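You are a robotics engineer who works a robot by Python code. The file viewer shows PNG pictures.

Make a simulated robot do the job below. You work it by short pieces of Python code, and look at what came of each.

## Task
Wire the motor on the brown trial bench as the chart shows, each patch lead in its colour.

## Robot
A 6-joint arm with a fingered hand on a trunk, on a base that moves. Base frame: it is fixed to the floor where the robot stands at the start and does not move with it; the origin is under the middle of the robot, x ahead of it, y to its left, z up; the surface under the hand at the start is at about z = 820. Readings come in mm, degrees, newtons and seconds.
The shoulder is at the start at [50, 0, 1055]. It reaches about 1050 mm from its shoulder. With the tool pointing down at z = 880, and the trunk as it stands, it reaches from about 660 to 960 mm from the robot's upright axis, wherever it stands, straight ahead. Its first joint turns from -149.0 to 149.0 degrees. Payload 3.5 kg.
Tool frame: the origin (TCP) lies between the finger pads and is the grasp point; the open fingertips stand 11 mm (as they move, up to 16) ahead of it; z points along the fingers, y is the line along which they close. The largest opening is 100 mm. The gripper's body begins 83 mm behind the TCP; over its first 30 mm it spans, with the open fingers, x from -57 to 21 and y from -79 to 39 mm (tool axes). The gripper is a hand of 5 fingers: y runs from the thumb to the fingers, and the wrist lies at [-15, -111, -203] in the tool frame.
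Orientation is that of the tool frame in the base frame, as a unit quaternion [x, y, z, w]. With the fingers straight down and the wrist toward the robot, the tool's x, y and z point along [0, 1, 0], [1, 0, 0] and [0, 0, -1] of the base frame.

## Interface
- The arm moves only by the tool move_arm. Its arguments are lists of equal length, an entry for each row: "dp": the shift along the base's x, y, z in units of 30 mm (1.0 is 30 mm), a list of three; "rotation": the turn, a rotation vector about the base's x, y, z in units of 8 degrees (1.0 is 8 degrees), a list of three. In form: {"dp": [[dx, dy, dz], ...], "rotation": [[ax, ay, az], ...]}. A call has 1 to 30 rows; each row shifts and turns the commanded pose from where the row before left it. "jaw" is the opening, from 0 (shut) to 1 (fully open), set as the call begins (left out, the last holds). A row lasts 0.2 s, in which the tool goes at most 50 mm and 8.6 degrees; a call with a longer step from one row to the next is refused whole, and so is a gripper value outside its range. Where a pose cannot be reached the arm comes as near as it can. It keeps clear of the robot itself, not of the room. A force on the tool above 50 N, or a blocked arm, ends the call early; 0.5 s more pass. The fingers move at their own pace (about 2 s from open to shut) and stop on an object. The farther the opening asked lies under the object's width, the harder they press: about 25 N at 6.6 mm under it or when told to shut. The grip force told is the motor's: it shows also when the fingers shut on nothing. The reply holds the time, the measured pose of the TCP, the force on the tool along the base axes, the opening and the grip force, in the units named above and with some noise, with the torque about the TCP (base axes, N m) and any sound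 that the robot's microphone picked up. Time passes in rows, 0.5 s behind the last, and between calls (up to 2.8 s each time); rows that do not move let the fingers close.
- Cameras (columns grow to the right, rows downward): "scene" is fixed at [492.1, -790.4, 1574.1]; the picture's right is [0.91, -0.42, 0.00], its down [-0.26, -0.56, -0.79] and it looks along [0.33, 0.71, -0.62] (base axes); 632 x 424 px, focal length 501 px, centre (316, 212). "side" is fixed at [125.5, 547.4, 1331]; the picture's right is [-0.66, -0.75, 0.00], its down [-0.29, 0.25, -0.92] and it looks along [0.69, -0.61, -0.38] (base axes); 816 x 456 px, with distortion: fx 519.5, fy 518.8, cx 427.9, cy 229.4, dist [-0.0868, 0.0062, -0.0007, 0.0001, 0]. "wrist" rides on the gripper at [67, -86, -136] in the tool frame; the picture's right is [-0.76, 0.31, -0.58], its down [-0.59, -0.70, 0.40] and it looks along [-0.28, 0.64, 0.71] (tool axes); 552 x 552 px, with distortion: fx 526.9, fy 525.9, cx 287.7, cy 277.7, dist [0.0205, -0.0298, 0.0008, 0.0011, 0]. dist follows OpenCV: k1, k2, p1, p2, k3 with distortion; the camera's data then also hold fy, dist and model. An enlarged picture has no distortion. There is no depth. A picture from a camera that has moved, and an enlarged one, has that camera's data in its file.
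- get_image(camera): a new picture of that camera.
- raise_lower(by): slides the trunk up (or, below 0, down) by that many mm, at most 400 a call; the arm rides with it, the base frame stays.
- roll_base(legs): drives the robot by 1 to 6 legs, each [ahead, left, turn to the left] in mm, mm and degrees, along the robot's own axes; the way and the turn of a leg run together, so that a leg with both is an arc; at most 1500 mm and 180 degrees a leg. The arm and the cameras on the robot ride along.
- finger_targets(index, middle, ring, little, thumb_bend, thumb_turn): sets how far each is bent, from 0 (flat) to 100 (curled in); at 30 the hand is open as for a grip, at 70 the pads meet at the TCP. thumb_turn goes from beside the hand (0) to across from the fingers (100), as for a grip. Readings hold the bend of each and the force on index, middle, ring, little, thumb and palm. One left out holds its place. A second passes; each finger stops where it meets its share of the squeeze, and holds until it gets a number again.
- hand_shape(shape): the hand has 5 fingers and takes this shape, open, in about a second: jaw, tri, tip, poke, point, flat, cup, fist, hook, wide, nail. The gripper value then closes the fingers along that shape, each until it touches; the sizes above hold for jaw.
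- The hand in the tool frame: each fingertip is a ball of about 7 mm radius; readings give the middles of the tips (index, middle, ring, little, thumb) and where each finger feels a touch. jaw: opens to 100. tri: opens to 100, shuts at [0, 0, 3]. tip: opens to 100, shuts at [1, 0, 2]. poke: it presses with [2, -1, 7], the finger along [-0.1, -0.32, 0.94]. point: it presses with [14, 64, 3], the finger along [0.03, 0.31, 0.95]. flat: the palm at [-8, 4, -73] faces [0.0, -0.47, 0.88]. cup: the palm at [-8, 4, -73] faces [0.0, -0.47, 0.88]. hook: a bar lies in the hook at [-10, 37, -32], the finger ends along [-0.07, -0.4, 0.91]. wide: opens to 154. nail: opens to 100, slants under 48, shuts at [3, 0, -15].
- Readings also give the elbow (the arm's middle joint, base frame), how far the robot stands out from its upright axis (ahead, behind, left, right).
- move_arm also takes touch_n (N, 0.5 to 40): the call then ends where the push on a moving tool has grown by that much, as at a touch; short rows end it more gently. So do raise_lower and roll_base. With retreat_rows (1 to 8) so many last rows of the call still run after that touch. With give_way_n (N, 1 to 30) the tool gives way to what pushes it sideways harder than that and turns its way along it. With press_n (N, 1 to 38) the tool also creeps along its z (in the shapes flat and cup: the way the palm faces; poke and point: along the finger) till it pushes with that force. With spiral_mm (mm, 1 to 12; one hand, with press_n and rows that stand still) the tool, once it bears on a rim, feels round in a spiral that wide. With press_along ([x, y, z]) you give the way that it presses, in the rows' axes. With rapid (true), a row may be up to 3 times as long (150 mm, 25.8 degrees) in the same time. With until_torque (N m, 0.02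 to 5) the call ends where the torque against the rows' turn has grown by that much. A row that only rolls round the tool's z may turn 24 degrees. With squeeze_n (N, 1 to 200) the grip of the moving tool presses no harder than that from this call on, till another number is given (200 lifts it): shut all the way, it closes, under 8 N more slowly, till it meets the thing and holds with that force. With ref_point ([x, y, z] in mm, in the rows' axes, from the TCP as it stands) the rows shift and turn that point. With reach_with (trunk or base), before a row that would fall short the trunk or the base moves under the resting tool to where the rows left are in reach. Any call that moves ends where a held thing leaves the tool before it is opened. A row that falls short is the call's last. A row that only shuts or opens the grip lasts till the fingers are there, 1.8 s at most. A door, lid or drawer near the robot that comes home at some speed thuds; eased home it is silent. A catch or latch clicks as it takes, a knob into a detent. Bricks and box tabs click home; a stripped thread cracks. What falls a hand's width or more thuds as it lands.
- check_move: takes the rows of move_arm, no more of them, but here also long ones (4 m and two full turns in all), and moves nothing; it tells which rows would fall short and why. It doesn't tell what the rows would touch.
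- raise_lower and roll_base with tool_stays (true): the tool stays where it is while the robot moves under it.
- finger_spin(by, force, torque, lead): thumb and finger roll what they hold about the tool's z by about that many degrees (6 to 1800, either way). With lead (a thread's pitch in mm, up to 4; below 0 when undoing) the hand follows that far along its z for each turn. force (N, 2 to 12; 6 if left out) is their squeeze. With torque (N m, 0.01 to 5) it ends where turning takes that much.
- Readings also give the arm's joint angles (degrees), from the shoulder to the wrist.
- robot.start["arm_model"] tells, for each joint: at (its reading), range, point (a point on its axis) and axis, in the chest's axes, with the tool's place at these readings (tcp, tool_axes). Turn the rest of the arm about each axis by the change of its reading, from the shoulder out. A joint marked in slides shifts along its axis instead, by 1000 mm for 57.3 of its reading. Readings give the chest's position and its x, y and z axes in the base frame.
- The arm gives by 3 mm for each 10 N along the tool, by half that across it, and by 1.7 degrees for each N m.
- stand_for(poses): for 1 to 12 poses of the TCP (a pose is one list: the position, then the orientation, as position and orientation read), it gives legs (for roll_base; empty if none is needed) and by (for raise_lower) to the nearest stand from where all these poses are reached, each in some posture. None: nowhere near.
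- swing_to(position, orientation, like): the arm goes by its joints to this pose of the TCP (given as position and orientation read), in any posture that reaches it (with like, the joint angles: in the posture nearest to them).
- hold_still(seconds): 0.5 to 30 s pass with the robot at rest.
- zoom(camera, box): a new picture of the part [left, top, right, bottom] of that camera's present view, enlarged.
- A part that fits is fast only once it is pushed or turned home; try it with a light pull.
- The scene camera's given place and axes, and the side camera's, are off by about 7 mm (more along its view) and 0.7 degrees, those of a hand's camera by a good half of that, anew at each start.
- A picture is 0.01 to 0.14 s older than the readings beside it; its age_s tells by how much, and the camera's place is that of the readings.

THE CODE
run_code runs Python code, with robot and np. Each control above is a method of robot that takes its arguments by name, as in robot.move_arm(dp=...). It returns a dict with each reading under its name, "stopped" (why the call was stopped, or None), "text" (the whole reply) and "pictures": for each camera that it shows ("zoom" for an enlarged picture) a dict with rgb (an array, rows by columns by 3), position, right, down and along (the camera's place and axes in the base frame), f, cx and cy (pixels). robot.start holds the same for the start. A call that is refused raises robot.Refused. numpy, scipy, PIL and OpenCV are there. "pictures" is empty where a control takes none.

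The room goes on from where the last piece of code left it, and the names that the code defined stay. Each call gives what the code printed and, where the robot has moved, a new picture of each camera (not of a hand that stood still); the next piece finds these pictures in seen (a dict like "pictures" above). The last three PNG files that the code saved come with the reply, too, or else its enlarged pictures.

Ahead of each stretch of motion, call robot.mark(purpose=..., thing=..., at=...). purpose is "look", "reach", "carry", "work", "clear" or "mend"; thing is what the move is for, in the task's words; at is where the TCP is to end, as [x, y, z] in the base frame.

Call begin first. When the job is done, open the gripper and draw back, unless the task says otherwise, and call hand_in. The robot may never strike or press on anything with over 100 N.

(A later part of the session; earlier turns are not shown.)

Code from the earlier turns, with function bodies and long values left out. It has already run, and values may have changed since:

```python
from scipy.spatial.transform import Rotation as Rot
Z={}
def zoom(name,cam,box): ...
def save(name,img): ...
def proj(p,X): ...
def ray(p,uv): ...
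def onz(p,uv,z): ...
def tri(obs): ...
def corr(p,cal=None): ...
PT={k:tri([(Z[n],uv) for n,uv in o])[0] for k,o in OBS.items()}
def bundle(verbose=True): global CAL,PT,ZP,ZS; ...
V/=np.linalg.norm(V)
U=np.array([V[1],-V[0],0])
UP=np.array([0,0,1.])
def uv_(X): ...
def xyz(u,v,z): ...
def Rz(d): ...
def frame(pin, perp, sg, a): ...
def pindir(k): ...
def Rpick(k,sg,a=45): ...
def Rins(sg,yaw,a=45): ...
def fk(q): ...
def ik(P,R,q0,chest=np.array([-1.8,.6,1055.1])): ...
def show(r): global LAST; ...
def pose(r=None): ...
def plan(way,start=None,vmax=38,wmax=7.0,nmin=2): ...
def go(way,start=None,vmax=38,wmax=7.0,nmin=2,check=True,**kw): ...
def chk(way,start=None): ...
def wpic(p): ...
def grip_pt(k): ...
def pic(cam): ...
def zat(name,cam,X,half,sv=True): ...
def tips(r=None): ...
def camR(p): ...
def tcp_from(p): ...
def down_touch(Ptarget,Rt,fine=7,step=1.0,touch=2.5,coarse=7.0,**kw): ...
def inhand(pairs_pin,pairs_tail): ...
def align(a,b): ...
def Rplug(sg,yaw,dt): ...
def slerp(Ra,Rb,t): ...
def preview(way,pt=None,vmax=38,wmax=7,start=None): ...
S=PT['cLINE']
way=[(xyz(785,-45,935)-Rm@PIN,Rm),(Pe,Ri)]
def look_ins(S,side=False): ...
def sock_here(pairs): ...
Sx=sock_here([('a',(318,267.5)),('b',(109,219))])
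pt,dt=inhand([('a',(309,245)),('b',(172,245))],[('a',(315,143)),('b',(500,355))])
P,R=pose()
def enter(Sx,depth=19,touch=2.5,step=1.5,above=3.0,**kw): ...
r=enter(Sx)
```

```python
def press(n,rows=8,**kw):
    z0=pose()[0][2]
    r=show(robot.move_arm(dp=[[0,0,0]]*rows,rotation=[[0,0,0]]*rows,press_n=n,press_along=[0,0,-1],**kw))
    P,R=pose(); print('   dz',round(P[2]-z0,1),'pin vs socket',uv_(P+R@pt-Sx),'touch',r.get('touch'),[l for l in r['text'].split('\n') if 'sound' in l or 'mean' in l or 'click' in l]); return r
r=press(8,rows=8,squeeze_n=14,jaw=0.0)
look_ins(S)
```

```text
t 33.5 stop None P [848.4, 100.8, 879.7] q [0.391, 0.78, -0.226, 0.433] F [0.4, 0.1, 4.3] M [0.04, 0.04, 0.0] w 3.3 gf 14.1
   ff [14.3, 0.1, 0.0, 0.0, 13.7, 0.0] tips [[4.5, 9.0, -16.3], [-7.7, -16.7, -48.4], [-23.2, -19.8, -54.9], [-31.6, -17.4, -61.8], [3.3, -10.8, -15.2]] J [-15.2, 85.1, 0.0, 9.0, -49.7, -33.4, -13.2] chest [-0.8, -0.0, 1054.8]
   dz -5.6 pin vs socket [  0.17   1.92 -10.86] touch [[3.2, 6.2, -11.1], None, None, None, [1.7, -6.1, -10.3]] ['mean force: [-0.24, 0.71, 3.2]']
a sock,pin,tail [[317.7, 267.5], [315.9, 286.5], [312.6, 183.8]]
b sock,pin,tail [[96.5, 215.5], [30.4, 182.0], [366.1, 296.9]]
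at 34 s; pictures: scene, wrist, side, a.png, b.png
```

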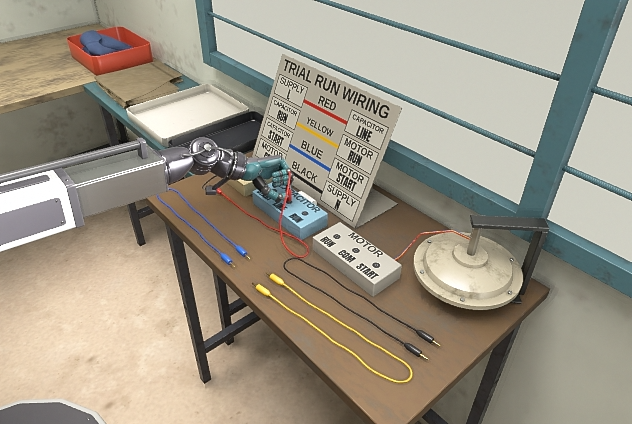

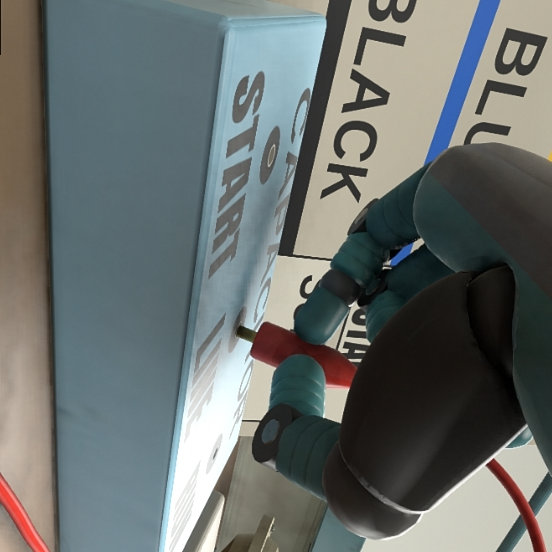

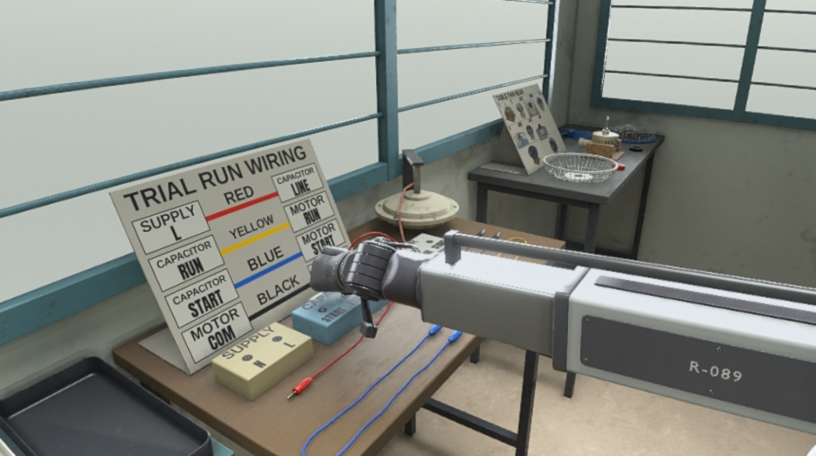

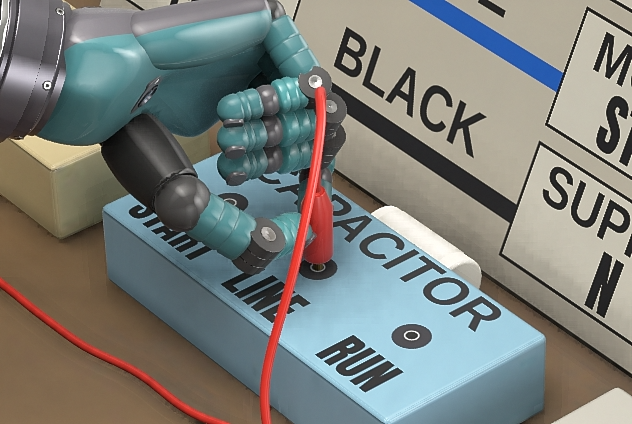

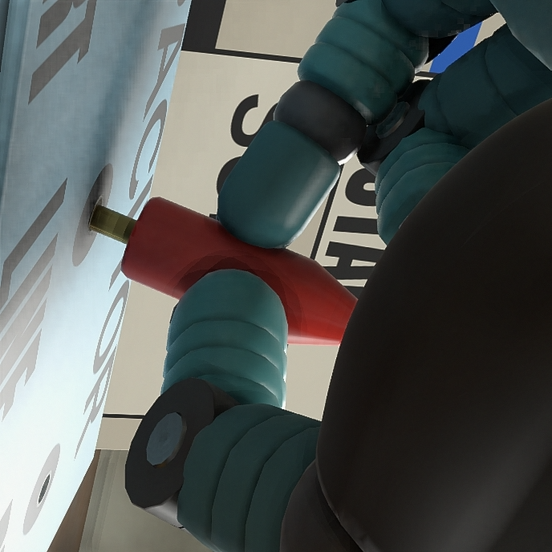

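```python
P,R=pose(); h=R[:,2].copy(); h[2]=0; h/=np.linalg.norm(h)
dp=np.array([h*1.0]*2+[[0,0,0]]*7); z0=P[2]
r=show(robot.move_arm(dp=(dp/30).tolist(),rotation=[[0,0,0]]*len(dp),press_n=11,press_along=[0,0,-1])); print(r['text'])
P,R=pose(); print(uv_(P+R@pt-Sx))
look_ins(S)
```

```text
t 35.5 stop None P [846.7, 99.0, 877.4] q [0.391, 0.78, -0.225, 0.434] F [-0.2, 2.8, 10.1] M [0.04, 0.05, -0.03] w 4.0 gf 14.3
   ff [17.2, 0.1, 0.0, 0.1, 15.2, 0.1] tips [[4.5, 9.0, -16.3], [-7.7, -16.7, -48.4], [-23.2, -19.8, -54.9], [-31.6, -17.4, -61.8], [3.3, -10.8, -15.2]] J [-15.1, 84.8, 0.0, 9.1, -49.8, -33.1, -13.0] chest [-0.4, 0.8, 1054.5]
clock: 35.5
position: [846.7, 99.0, 877.4]
orientation: [0.391, 0.78, -0.225, 0.434]
ft_force: [-0.2, 2.8, 10.1]
mean force: [-1.43, 3.12, 9.09]
moment: [0.04, 0.05, -0.03]
gripper_width: 4.0
finger_force: 14.3
shape: nail
bend: [77.0, 100.0, 100.0, 100.0, 47.0, 100.0]
finger forces: [17.2, 0.1, 0.0, 0.1, 15.2, 0.1]
fingertips: [[4.5, 9.0, -16.3], [-7.7, -16.7, -48.4], [-23.2, -19.8, -54.9], [-31.6, -17.4, -61.8], [3.3, -10.8, -15.2]]
touch: [[3.7, 6.0, -12.0], -, -, -, [3.1, -6.3, -9.8]]
joint angles: [-15.1, 84.8, 0.0, 9.1, -49.8, -33.1, -13.0]
elbow: [566.1, 139.6, 1005.5]
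joints allow a turn about the tool's z of: [140.0, -110.0]
trunk travel left (down, up): [-550.0, 160.0]
robot x, y, heading: [2.5, 1.3, -0.2]
stands out: [876.0, 310.0, 310.0, 310.0]
chest position: [-0.4, 0.8, 1054.5]
chest axes: [[1.0, 0.0, 0.0012], [0.0, 1.0, -0.0012], [-0.0012, 0.0012, 1.0]]
[ -1.9    0.67 -13.16]
a sock,pin,tail [[317.7, 267.5], [314.0, 294.4], [310.5, 191.9]]
b sock,pin,tail [[95.1, 215.6], [7.6, 191.3], [346.6, 307.4]]
at 36 s; pictures: scene, wrist, side, a.png, b.png
```

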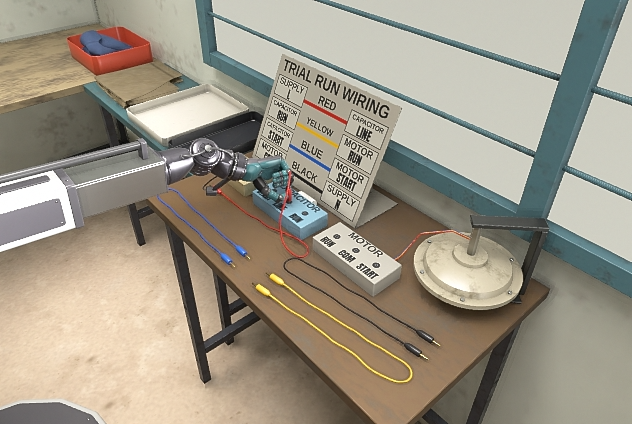

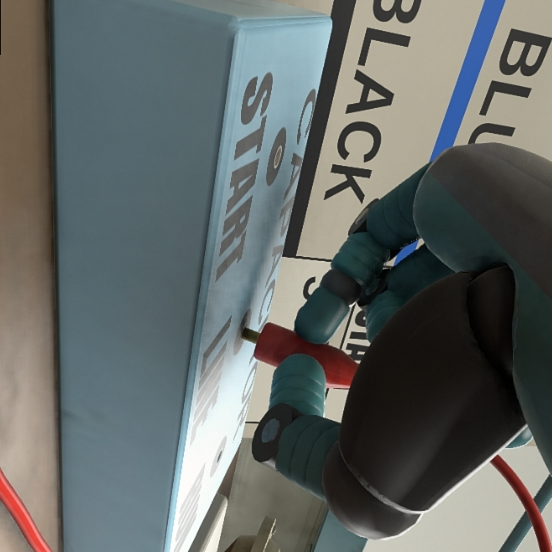

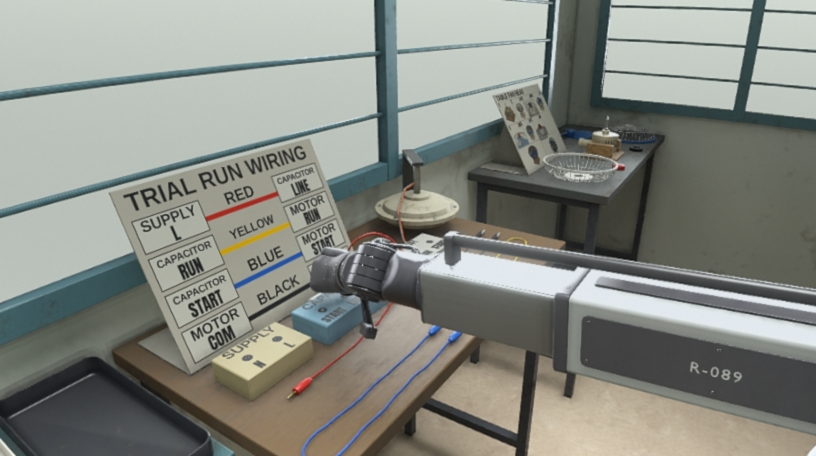

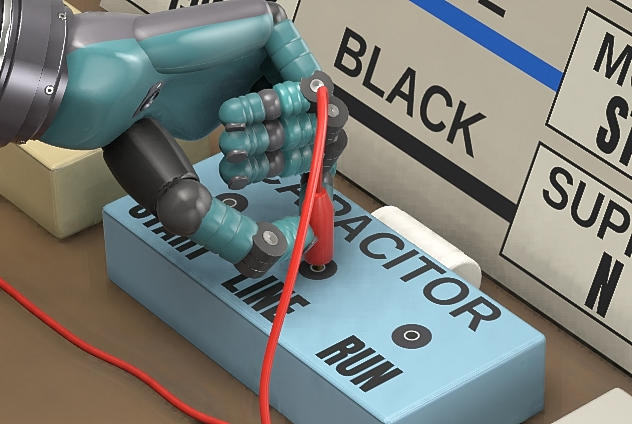

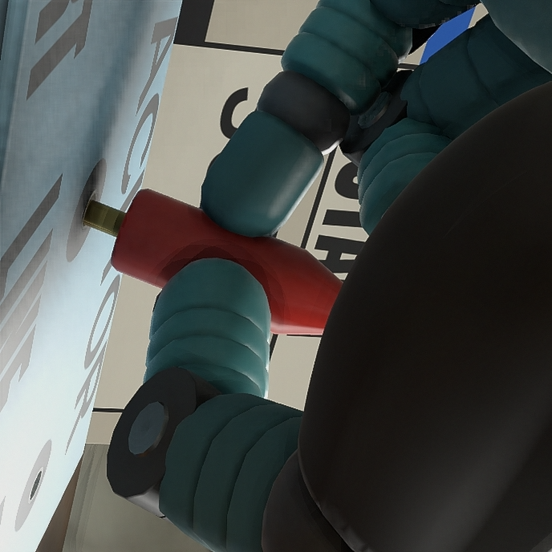

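```python
zat('c','scene',S+[0,0,22],17); zat('d','wrist',S+[0,0,10],55); zat('e','side',S+[0,0,22],30)
for n in 'cde': print(n,proj(corr(Z[n]),[S,S+[0,0,6],S+[0,0,32],S+[0,0,40]]).round(1).tolist())
```

```text
c [[319.0, 304.6], [318.2, 279.7], [314.8, 170.0], [313.7, 135.7]]
d [[131.4, 228.0], [218.0, 257.0], [603.0, 386.0], [724.8, 426.9]]
e [[415.9, 304.3], [414.4, 282.6], [408.0, 187.6], [406.0, 158.0]]
at 36 s; pictures: c.png, d.png, e.png
```

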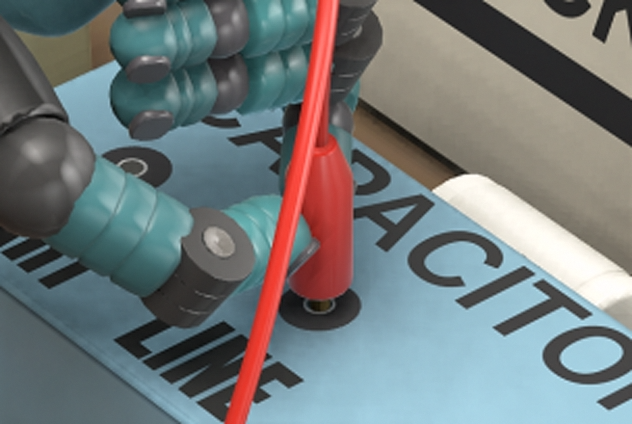

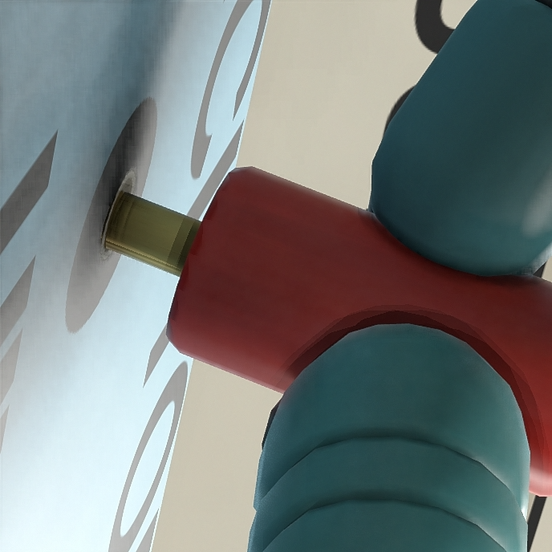

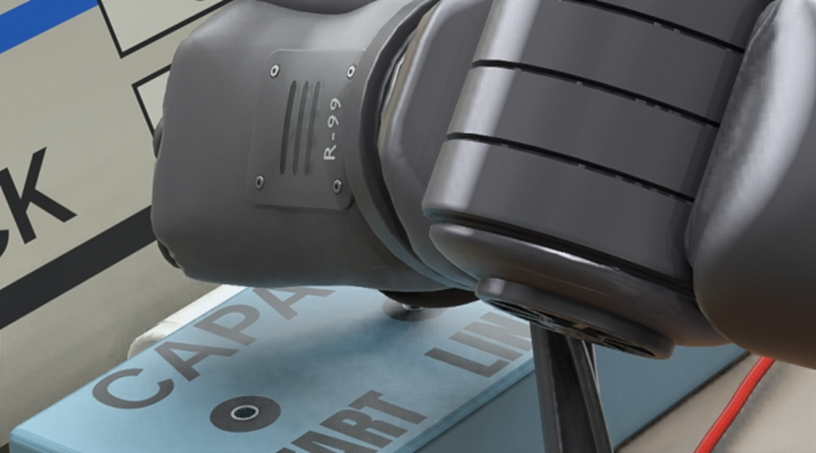

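```python
dp=np.array([[-0.25,0.7,0]]*2+[[0,0,0]]*7)
r=show(robot.move_arm(dp=(dp/30).tolist(),rotation=[[0,0,0]]*len(dp),press_n=16,press_along=[0,0,-1],squeeze_n=20,jaw=0.0)); print(r['text'])
P,R=pose(); print(uv_(P+R@pt-Sx))
zat('c','scene',S+[0,0,22],17); zat('d','wrist',S+[0,0,15],75)
```

```text
t 37.7 stop None P [848.6, 100.9, 869.2] q [0.392, 0.78, -0.225, 0.433] F [-0.5, 0.8, 10.1] M [0.05, 0.05, -0.04] w 3.6 gf 20.2
   ff [19.1, 0.0, 0.0, 0.1, 18.6, 0.1] tips [[3.7, 8.8, -16.9], [-7.7, -16.7, -48.4], [-23.2, -19.8, -54.9], [-31.6, -17.4, -61.8], [3.3, -10.8, -15.2]] J [-15.2, 84.1, 0.0, 9.1, -50.8, -32.8, -11.8] chest [-0.5, 0.7, 1054.5]
clock: 37.7
position: [848.6, 100.9, 869.2]
orientation: [0.392, 0.78, -0.225, 0.433]
ft_force: [-0.5, 0.8, 10.1]
mean force: [-0.6, 0.91, 10.01]
moment: [0.05, 0.05, -0.04]
gripper_width: 3.6
finger_force: 20.2
shape: nail
bend: [77.0, 100.0, 100.0, 100.0, 47.0, 100.0]
finger forces: [19.1, 0.0, 0.0, 0.1, 18.6, 0.1]
fingertips: [[3.7, 8.8, -16.9], [-7.7, -16.7, -48.4], [-23.2, -19.8, -54.9], [-31.6, -17.4, -61.8], [3.3, -10.8, -15.2]]
touch: [[3.0, 5.0, -11.7], -, -, -, [3.7, -5.8, -10.3]]
joint angles: [-15.2, 84.1, 0.0, 9.1, -50.8, -32.8, -11.8]
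elbow: [568.9, 142.1, 1002.6]
joints allow a turn about the tool's z of: [140.0, -110.0]
trunk travel left (down, up): [-550.0, 160.0]
robot x, y, heading: [2.5, 1.3, -0.2]
stands out: [876.0, 310.0, 310.0, 310.0]
chest position: [-0.5, 0.7, 1054.5]
chest axes: [[1.0, 0.0, 0.0013], [0.0, 1.0, -0.001], [-0.0013, 0.001, 1.0]]
heard: snap
[  0.46   2.03 -21.34]
at 38 s; pictures: scene, wrist, side, c.png, d.png
```

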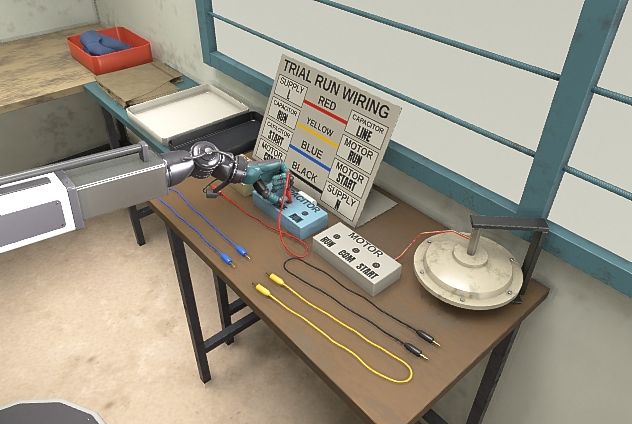

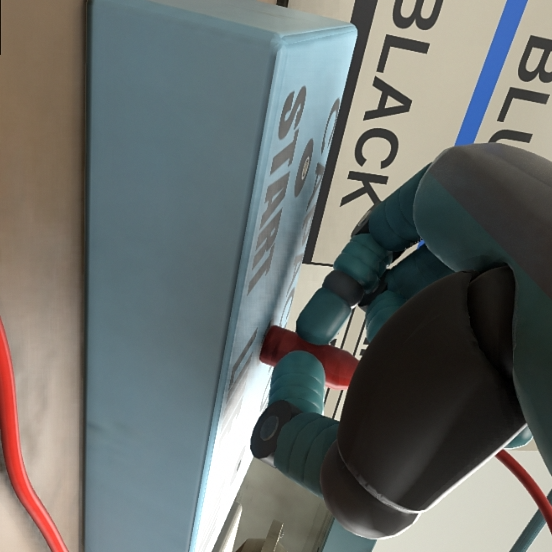

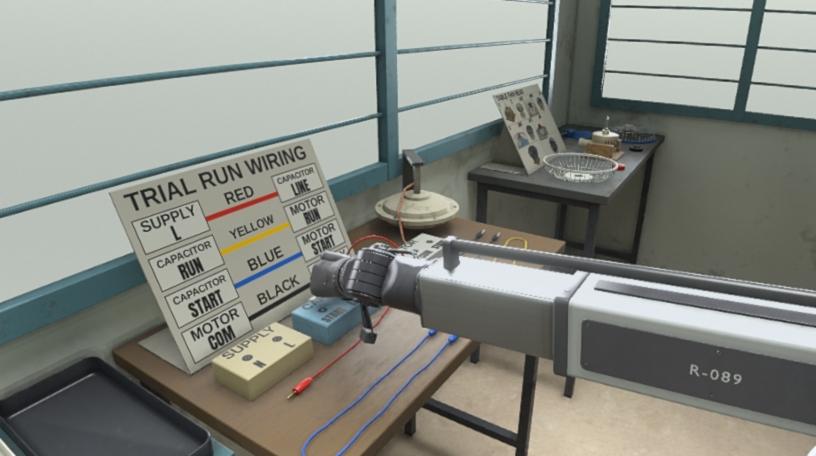

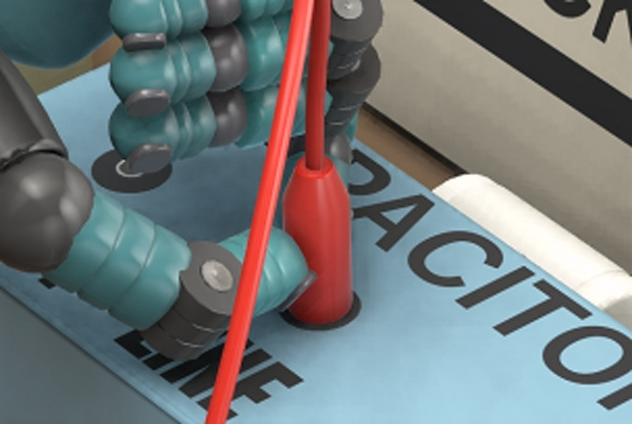

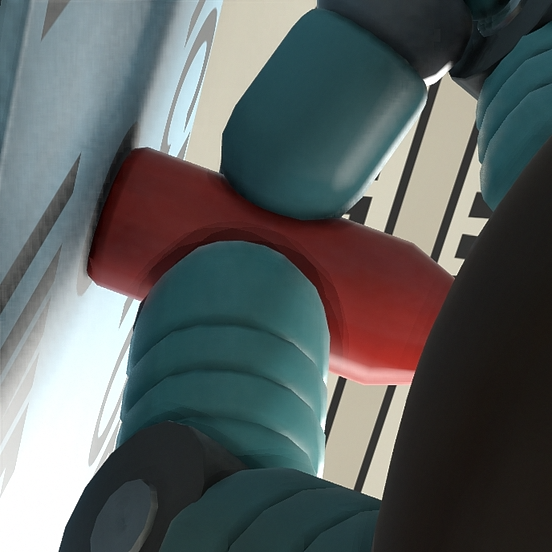

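```python
def pull(mm=4.0,n=4):
    z0=pose()[0][2]
    dp=np.array([[0,0,mm/n]]*n+[[0,0,0]]*3)
    r=show(robot.move_arm(dp=(dp/30).tolist(),rotation=[[0,0,0]]*len(dp)))
    print('   dz',round(pose()[0][2]-z0,1),[l for l in r['text'].split('\n') if 'heard' in l or 'mean' in l]); return r
r=pull(4.0)
zat('c','scene',S+[0,0,22],17); zat('d','wrist',S+[0,0,15],75)
```

```text
t 39.1 stop None P [848.3, 98.9, 869.6] q [0.391, 0.779, -0.226, 0.434] F [-2.0, 0.6, 3.4] M [0.0, 0.06, 0.03] w 3.4 gf 19.8
   ff [17.7, 0.0, 0.0, 0.1, 18.2, 0.0] tips [[3.7, 8.8, -16.9], [-7.7, -16.7, -48.4], [-23.2, -19.8, -54.9], [-31.6, -17.4, -61.8], [3.9, -10.7, -14.5]] J [-15.2, 84.2, 0.0, 9.1, -50.7, -32.9, -12.0] chest [0.1, 0.8, 1054.5]
   dz 0.4 ['mean force: [-1.54, 1.85, 2.22]']
at 39 s; pictures: scene, wrist, side, c.png, d.png
```

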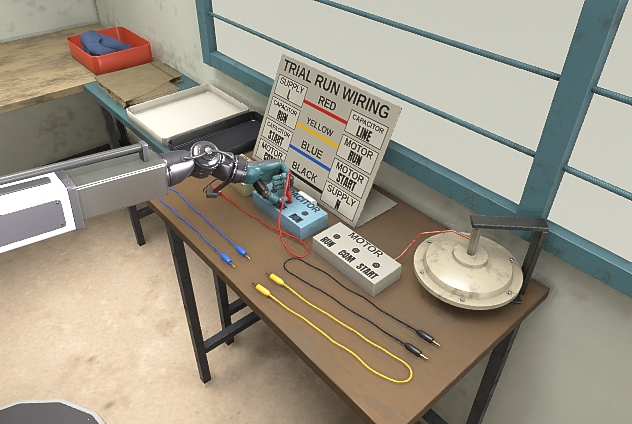

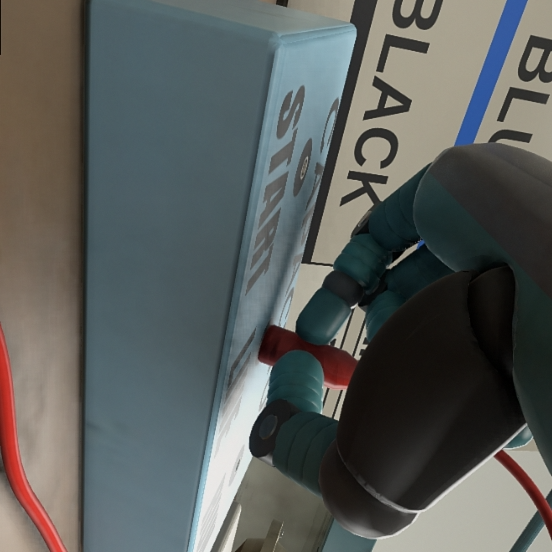

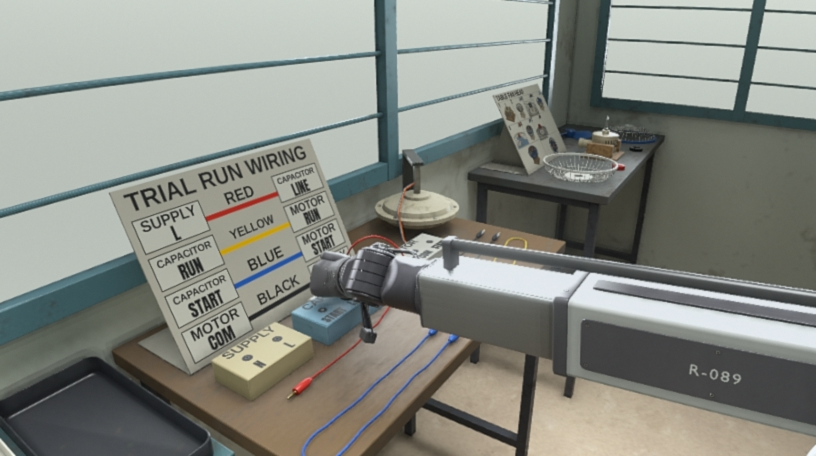

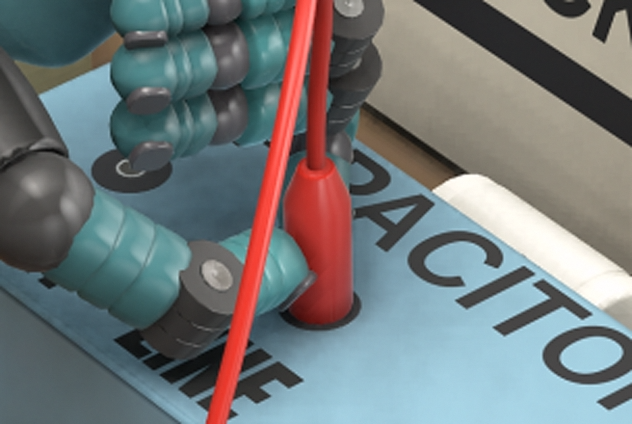

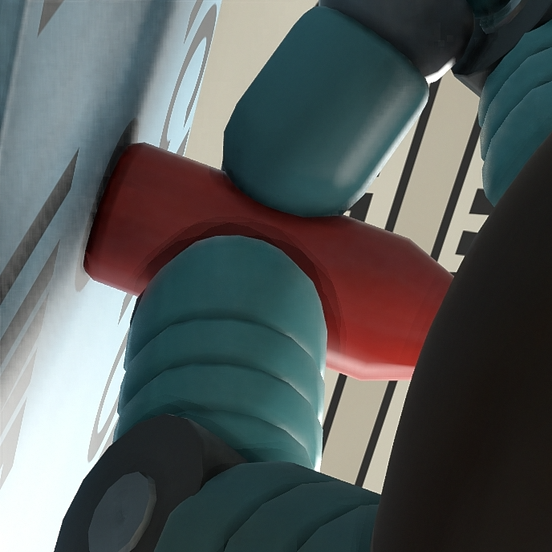

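```python
r=pull(3.0,3)
zat('c','scene',S+[0,0,22],17); zat('d','wrist',S+[0,0,15],75); zat('e','scene',xyz(760,-100,850),70)
```

```text
t 40.4 stop None P [848.4, 99.1, 870.0] q [0.391, 0.78, -0.227, 0.433] F [0.1, 4.1, -5.0] M [-0.1, -0.02, -0.03] w 3.0 gf 20.5
   ff [19.0, 0.0, 0.0, 0.0, 16.5, 0.1] tips [[4.0, 9.0, -16.5], [-7.7, -16.7, -48.4], [-23.2, -19.8, -54.9], [-31.6, -17.4, -61.8], [4.6, -11.0, -14.8]] J [-15.2, 84.3, 0.0, 9.1, -50.6, -33.0, -12.2] chest [-0.3, 1.4, 1053.8]
   dz 0.4 ['mean force: [-0.31, 3.49, -5.41]']
at 40 s; pictures: scene, wrist, side, c.png, d.png, e.png
```

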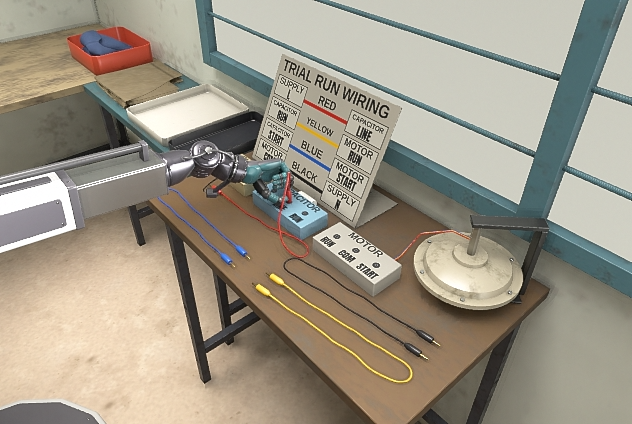

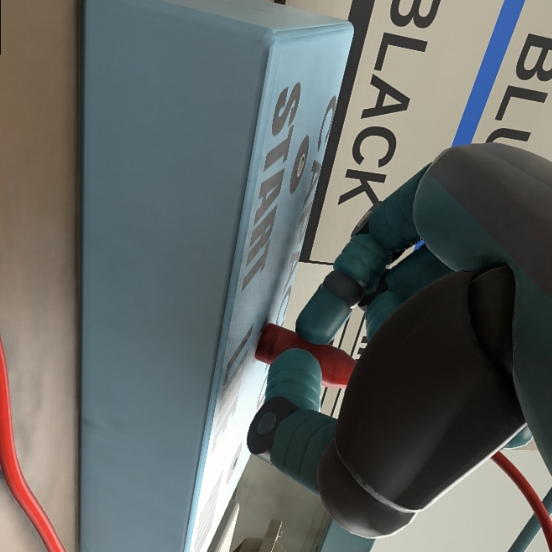

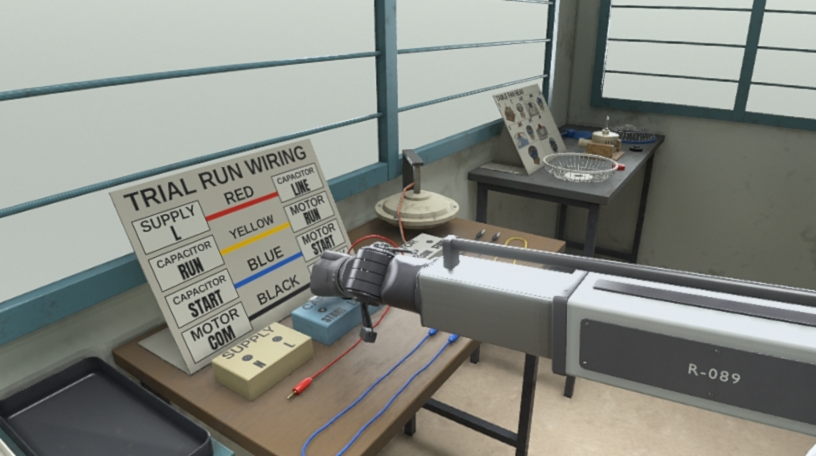

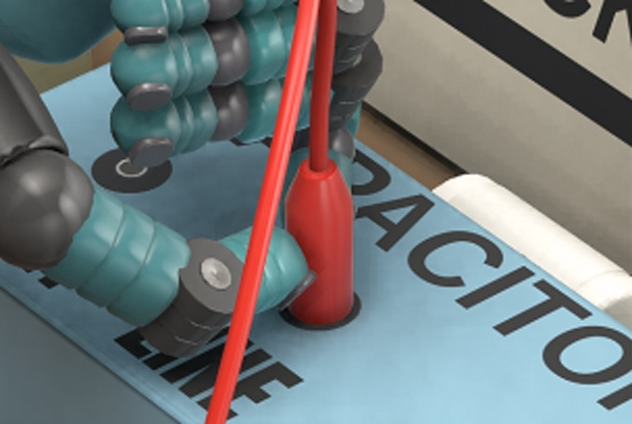

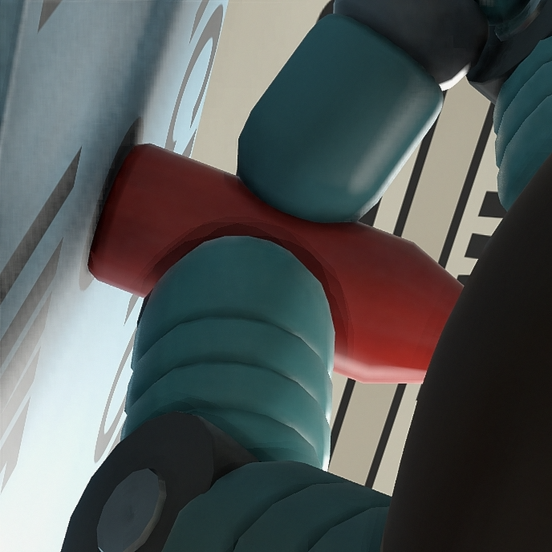

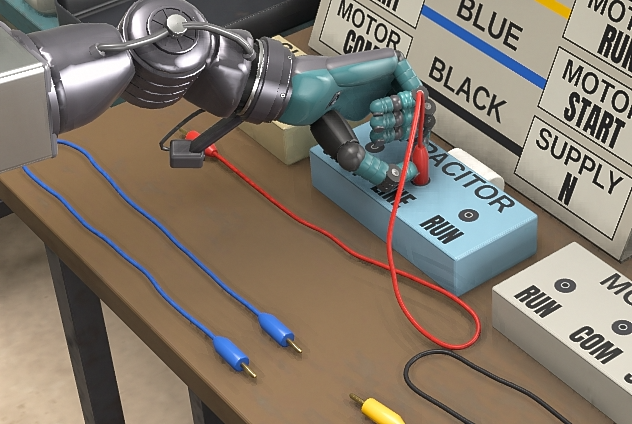

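```python
def ontool(p,uv,P,R,x):
    q=corr(p); d=ray(q,uv)@R; o=(q['position']-P)@R; return o+d*(x-o[0])/d[0]
Pg=np.array([672.4,264.6,814.9]); Rg2=Rot.from_quat([0.564,0.775,0.167,-0.232]).as_matrix()
for x in (8,12,16):
    print(x,'PIP',ontool(Z['g2s'],(214,93),Pg,Rg2,x),'PIP out',ontool(Z['g2s'],(191,93),Pg,Rg2,x),'thumb hinge',ontool(Z['g2s'],(494,302),Pg,Rg2,x),'tip-shape PIP',ontool(Z['s1'],(365,25),*[Z['w1'][k] for k in('tcp','R')],x))
print('DIP',ontool(Z['g2s'],(295,183),Pg,Rg2,4),'mid PIP',ontool(Z['g2s'],(322,145),Pg,Rg2,-2))
print('box corners',[uv_(onz(corr(Z['si_sup']),a,ZS)) for a in [(283,300),(592,88),(100,206),(424,13)]])
print('cap corners',[uv_(onz(corr(Z['si_cap']),a,ZS)) for a in [(302,350),(660,106),(107,275),(481,47)]])
zat('r1s','side',PT['R1t']*.5+.5*PT['R1p'],25); zat('r1c','scene',PT['R1t']*.5+.5*PT['R1p'],22)
for n in('r1s','r1c'): print(proj(corr(Z[n]),[PT['R1p'],PT['R1t']]))
```

```text
8 PIP [  8.    47.09 -36.7 ] PIP out [  8.    52.69 -34.9 ] thumb hinge [  8.   -32.25 -21.02] tip-shape PIP [  8.    31.59 -34.84]
12 PIP [ 12.    44.07 -37.69] PIP out [ 12.    49.63 -35.9 ] thumb hinge [ 12.   -34.77 -22.1 ] tip-shape PIP [ 12.    28.3  -35.04]
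16 PIP [ 16.    41.05 -38.67] PIP out [ 16.    46.58 -36.89] thumb hinge [ 16.   -37.29 -23.18] tip-shape PIP [ 16.    25.   -35.24]
DIP [  4.    24.   -25.63] mid PIP [ -2.    24.63 -33.13]
box corners [array([796.51, 127.55, 860.93]), array([796.58,   1.25, 860.93]), array([879.29, 127.87, 860.93]), array([877.8 ,  -0.83, 860.93])]
cap corners [array([797.01, -37.31, 860.93]), array([ 796.47, -223.21,  860.93]), array([878.9 , -36.42, 860.93]), array([ 879.7 , -225.28,  860.93])]
[[300.28 314.04]
 [517.19 137.33]]
[[263.42 171.75]
 [370.25 252.74]]
at 40 s; pictures: r1s.png, r1c.png
```

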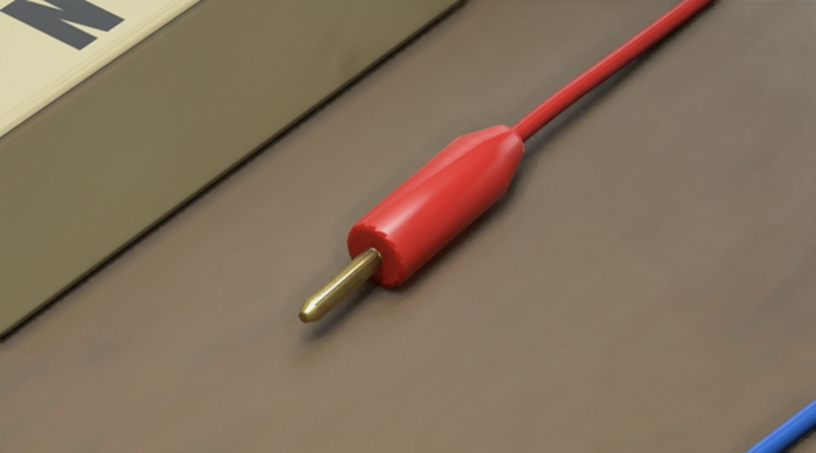

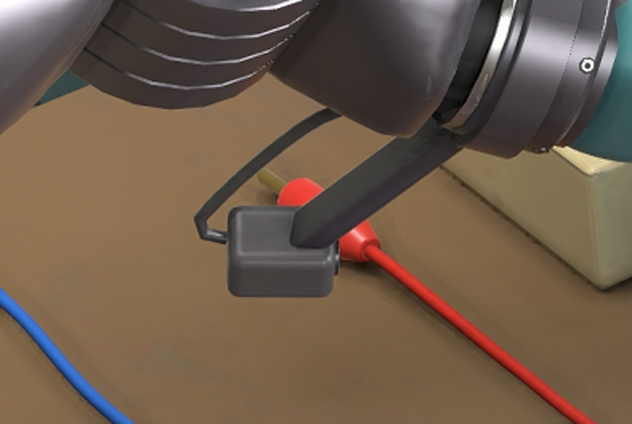

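```python
def release(thing,back=28,up=22,jaw=0.24,extra=None):
    P,R=pose(); h=R[:,2].copy(); h[2]=0; h/=np.linalg.norm(h)
    d=-h*back+UP*up
    robot.mark(purpose='clear',thing=thing,at=(P+d).tolist())
    w=np.array([0,0,.12,.24,.32,.32]); dp=np.outer(w,d)
    r=show(robot.move_arm(dp=(dp/30).tolist(),rotation=[[0,0,0]]*len(dp),jaw=jaw)); return r
r=release('red patch lead in CAPACITOR LINE')
G=grip_pt('R1'); Rg=Rpick('R1',1,33)
IDX=np.array([0,31,2.5])
Pt=np.array([G[0],G[1],829.0])+15*Rg[:,1]+1*pindir('R1')-Rg@IDX
P,R=pose(); Rm=slerp(R,Rg,.55)
way=[(xyz(772,-10,935),Rm),(Pt+[0,0,45],Rg),(Pt+[0,0,14],Rg)]
preview(way,vmax=28,wmax=6.5)
```

```text
t 44.0 stop None P [832.8, 120.5, 893.3] q [0.391, 0.779, -0.226, 0.434] F [-0.3, -0.5, -0.5] M [0.01, 0.01, 0.02] w 24.3 gf 0.1
   ff [0.1, 0.1, 0.0, 0.1, 0.1, 0.0] tips [[2.7, 19.8, -14.6], [-8.8, -11.7, -32.9], [-23.6, -16.7, -41.3], [-32.7, -15.5, -49.7], [1.8, -20.5, -14.2]] J [-17.6, 86.4, 0.0, 8.5, -50.3, -36.0, -12.2] chest [-0.8, 1.0, 1053.8]
0 pinch [ 826. -101.  902.] pin  cam [699.  -1. 915.] wrist [ 673.    2. 1020.] little [853. -85. 962.] [-18.  87.   8. -49. -37. -13.]
2 pinch [813. -81. 919.] pin  cam [690.  19. 952.] wrist [ 666.    5. 1057.] little [843. -76. 981.] [-18.  90.   8. -37. -41. -16.]
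4 pinch [799. -59. 934.] pin  cam [681.  37. 990.] wrist [ 660.    4. 1091.] little [831. -66. 994.] [-18.  93.   8. -25. -47. -17.]
6 pinch [787. -37. 943.] pin  cam [ 673.   49. 1020.] wrist [ 655.   -1. 1114.] little [ 820.  -56. 1000.] [-17.  96.   7. -15. -51. -16.]
8 pinch [776. -17. 947.] pin  cam [ 668.   56. 1043.] wrist [ 650.  -10. 1127.] little [810. -47. 998.] [-17.  97.   7.  -5. -54. -14.]
10 pinch [765.   3. 948.] pin  cam [ 664.   59. 1061.] wrist [ 646.  -22. 1131.] little [800. -38. 990.] [-15.  97.   7.   4. -57. -12.]
12 pinch [755.  26. 939.] pin  cam [ 660.   56. 1067.] wrist [ 642.  -39. 1116.] little [789. -25. 969.] [-14.  96.   7.  16. -58.  -9.]
14 pinch [745.  47. 922.] pin  cam [ 657.   50. 1058.] wrist [ 637.  -53. 1084.] little [779. -11. 938.] [-12.  93.   6.  28. -58.  -6.]
16 pinch [740.  59. 898.] pin  cam [ 655.   46. 1036.] wrist [ 633.  -60. 1048.] little [773.  -1. 905.] [-12.  89.   6.  36. -56.  -7.]
18 pinch [740.  60. 866.] pin  cam [ 655.   46. 1003.] wrist [ 632.  -60. 1015.] little [772.   0. 872.] [-12.  86.   6.  38. -53.  -9.]
19 pinch [740.  60. 858.] pin  cam [655.  46. 996.] wrist [ 632.  -60. 1007.] little [772.   0. 864.] [-12.  85.   6.  38. -53.  -9.]
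every row is in reach
at 44 s; pictures: scene, wrist, side
```

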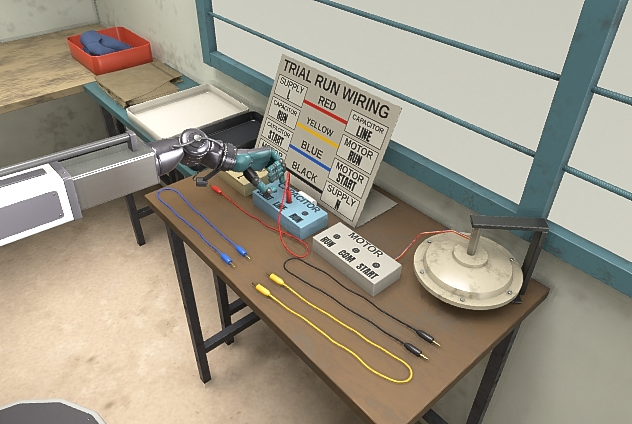

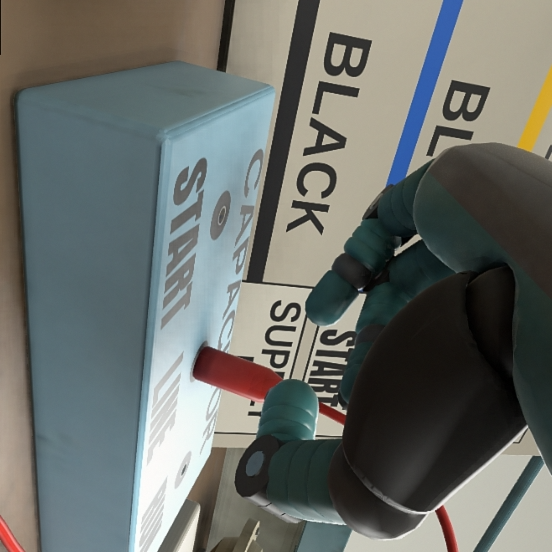

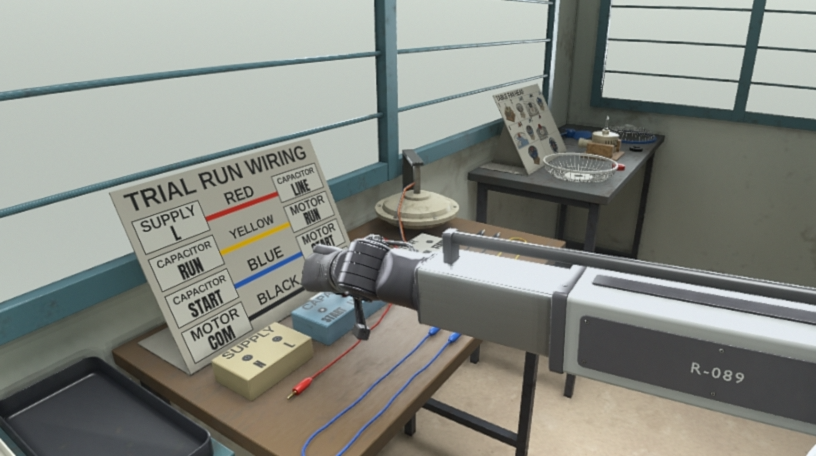

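```python
robot.mark(purpose='reach',thing='red patch lead, second plug',at=Pt.tolist())
r=go(way,vmax=28,wmax=6.5,jaw=0.49)
print([uv_(t) for t in tips()],uv_(G))
zat('a','side',G+[0,0,20]-10*V,45); zat('b','wrist',G,130)
```

```text
t 48.3 stop None P [693.7, 270.6, 844.8] q [0.566, 0.773, 0.168, -0.231] F [0.0, -0.5, 0.5] M [0.02, 0.02, 0.02] w 49.2 gf 0.2
   ff [0.0, 0.1, 0.1, 0.0, 0.0, 0.0] tips [[1.4, 32.2, -13.7], [-9.6, -12.5, -31.2], [-23.6, -16.7, -41.3], [-32.7, -15.5, -49.7], [1.3, -32.6, -11.8]] J [-11.6, 85.3, 0.0, 6.3, 38.8, -52.8, -9.6] chest [-0.7, 0.9, 1054.7]
   rows 20 err [ 0.93  0.93 -0.3 ] [0.16 0.16 0.03]
[array([774.04,  60.52, 856.97]), array([729.82,  40.66, 865.67]), array([726.04,  23.31, 866.46]), array([727.54,  11.13, 868.51]), array([709.23,  59.91, 855.44])] [756.51  66.18 827.7 ]
at 48 s; pictures: scene, wrist, side, a.png, b.png
```

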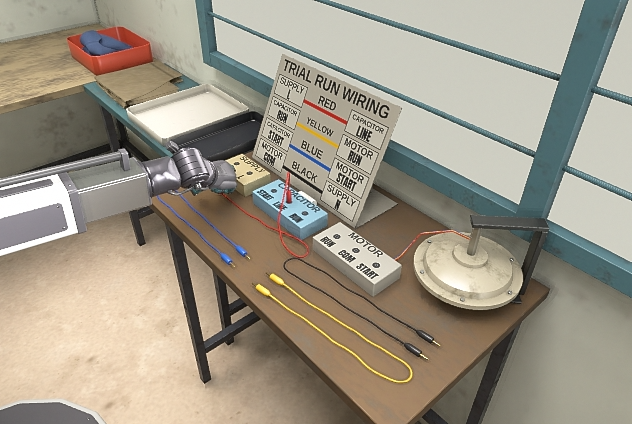

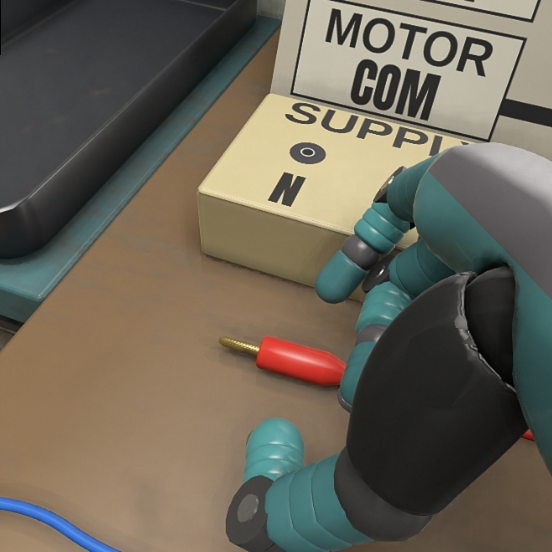

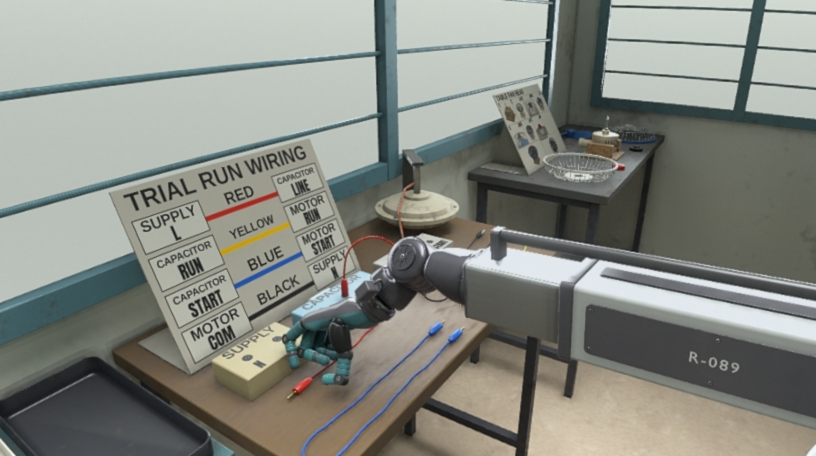

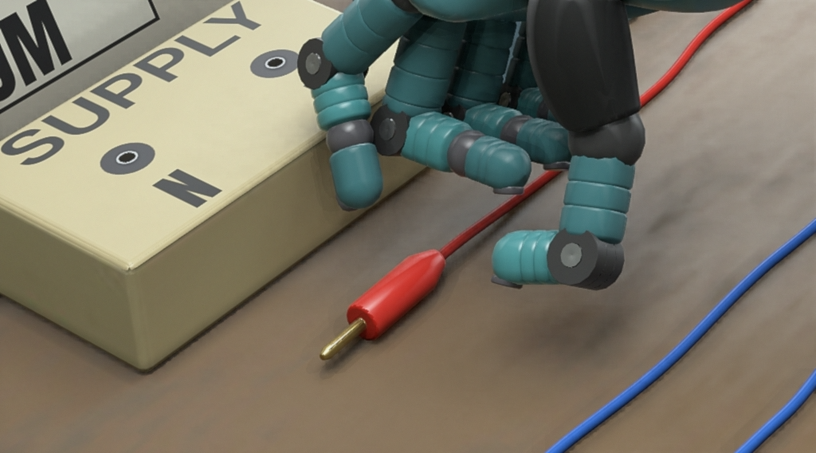

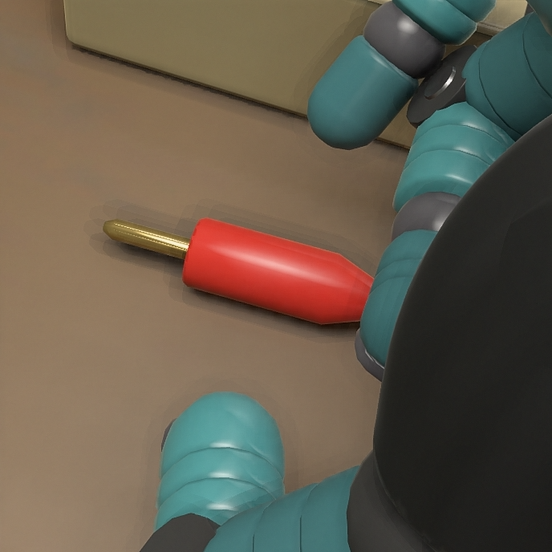

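```python
P,R=pose()
for x in (8,10,12,14):
    a=ontool(Z['a'],(313,62),P,R,x); b=ontool(Z['a'],(297,62),P,R,x); print(x,a,b,uv_(P+R@a),uv_(P+R@b))
p,_=pic('wrist'); Z['wf']=p
X,e=tri([(corr(Z['a']),(313,62)),(corr(p),(386,184))]); print(uv_(X),e,(X-P)@R)
X,e=tri([(corr(Z['a']),(322,357)),(corr(Z['b']),(104,227))]); print(uv_(X),e,uv_(PT['R1p']),uv_(PT['R1t']))
```

```text
8 [  8.    58.68 -43.84] [  8.    64.74 -42.01] [800.82  50.18 885.76] [806.86  51.33 884.22]
10 [ 10.    57.01 -44.25] [ 10.    63.05 -42.42] [799.12  51.59 887.2 ] [805.14  52.74 885.66]
12 [ 12.    55.34 -44.66] [ 12.    61.36 -42.84] [797.42  53.   888.64] [803.42  54.14 887.1 ]
14 [ 14.    53.67 -45.06] [ 14.    59.67 -43.25] [795.72  54.41 890.08] [801.7   55.55 888.55]
[795.46  54.3  889.32] [np.float64(0.7479304193653461), np.float64(0.7479304193652297)] [ 13.5   53.41 -44.48]
[754.69  98.55 827.6 ] [np.float64(0.1985560004199282), np.float64(0.19855600041999297)] [755.76  97.98 827.32] [756.98  46.18 827.7 ]
at 48 s; pictures: none, as the robot has not moved
```

```python
rows=[(-1.5,1.3,-4),(-2,1.5,-4.5),(-2,1.5,-4.5),(-1.3,0,-4),(-.7,0,-3),(-.7,0,-2),(-1,0,-1.5),(-1,0,-1.2),(-1,0,-1),(-.5,0,-1),(0,0,-1)]
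dp=np.array([xyz(*a) for a in rows])
r=show(robot.move_arm(dp=(dp/30).tolist(),rotation=[[0,0,0]]*len(dp),touch_n=3)); print(r.get('touch'))
print([uv_(t) for t in tips()])
zat('a','side',G+[0,0,15]-10*V-10*U,45); zat('b','wrist',G-10*U,130)
```

```text
t 50.8 stop stopped in row 10: the force on the tool changed by as much as was asked; the commanded pose now lies on the row's line, as far along as the tool got P [681.1, 273.9, 821.7] q [0.566, 0.773, 0.168, -0.231] F [0.2, 0.1, 0.1] M [0.0, -0.02, 0.0] w 49.2 gf 0.1
   ff [0.0, 0.1, 0.0, 0.0, 0.0, 0.0] tips [[1.4, 31.9, -13.5], [-9.6, -12.5, -31.2], [-23.6, -16.7, -41.3], [-32.7, -15.5, -49.7], [1.3, -32.6, -11.8]] J [-12.0, 83.0, 0.0, 5.8, 39.7, -50.8, -11.0] chest [-0.7, 0.9, 1054.7]
None
[array([762.56,  67.31, 833.71]), array([718.64,  47.34, 842.57]), array([714.86,  30.  , 843.36]), array([716.36,  17.82, 845.41]), array([698.05,  66.59, 832.34])]
at 51 s; pictures: scene, wrist, side, a.png, b.png
```

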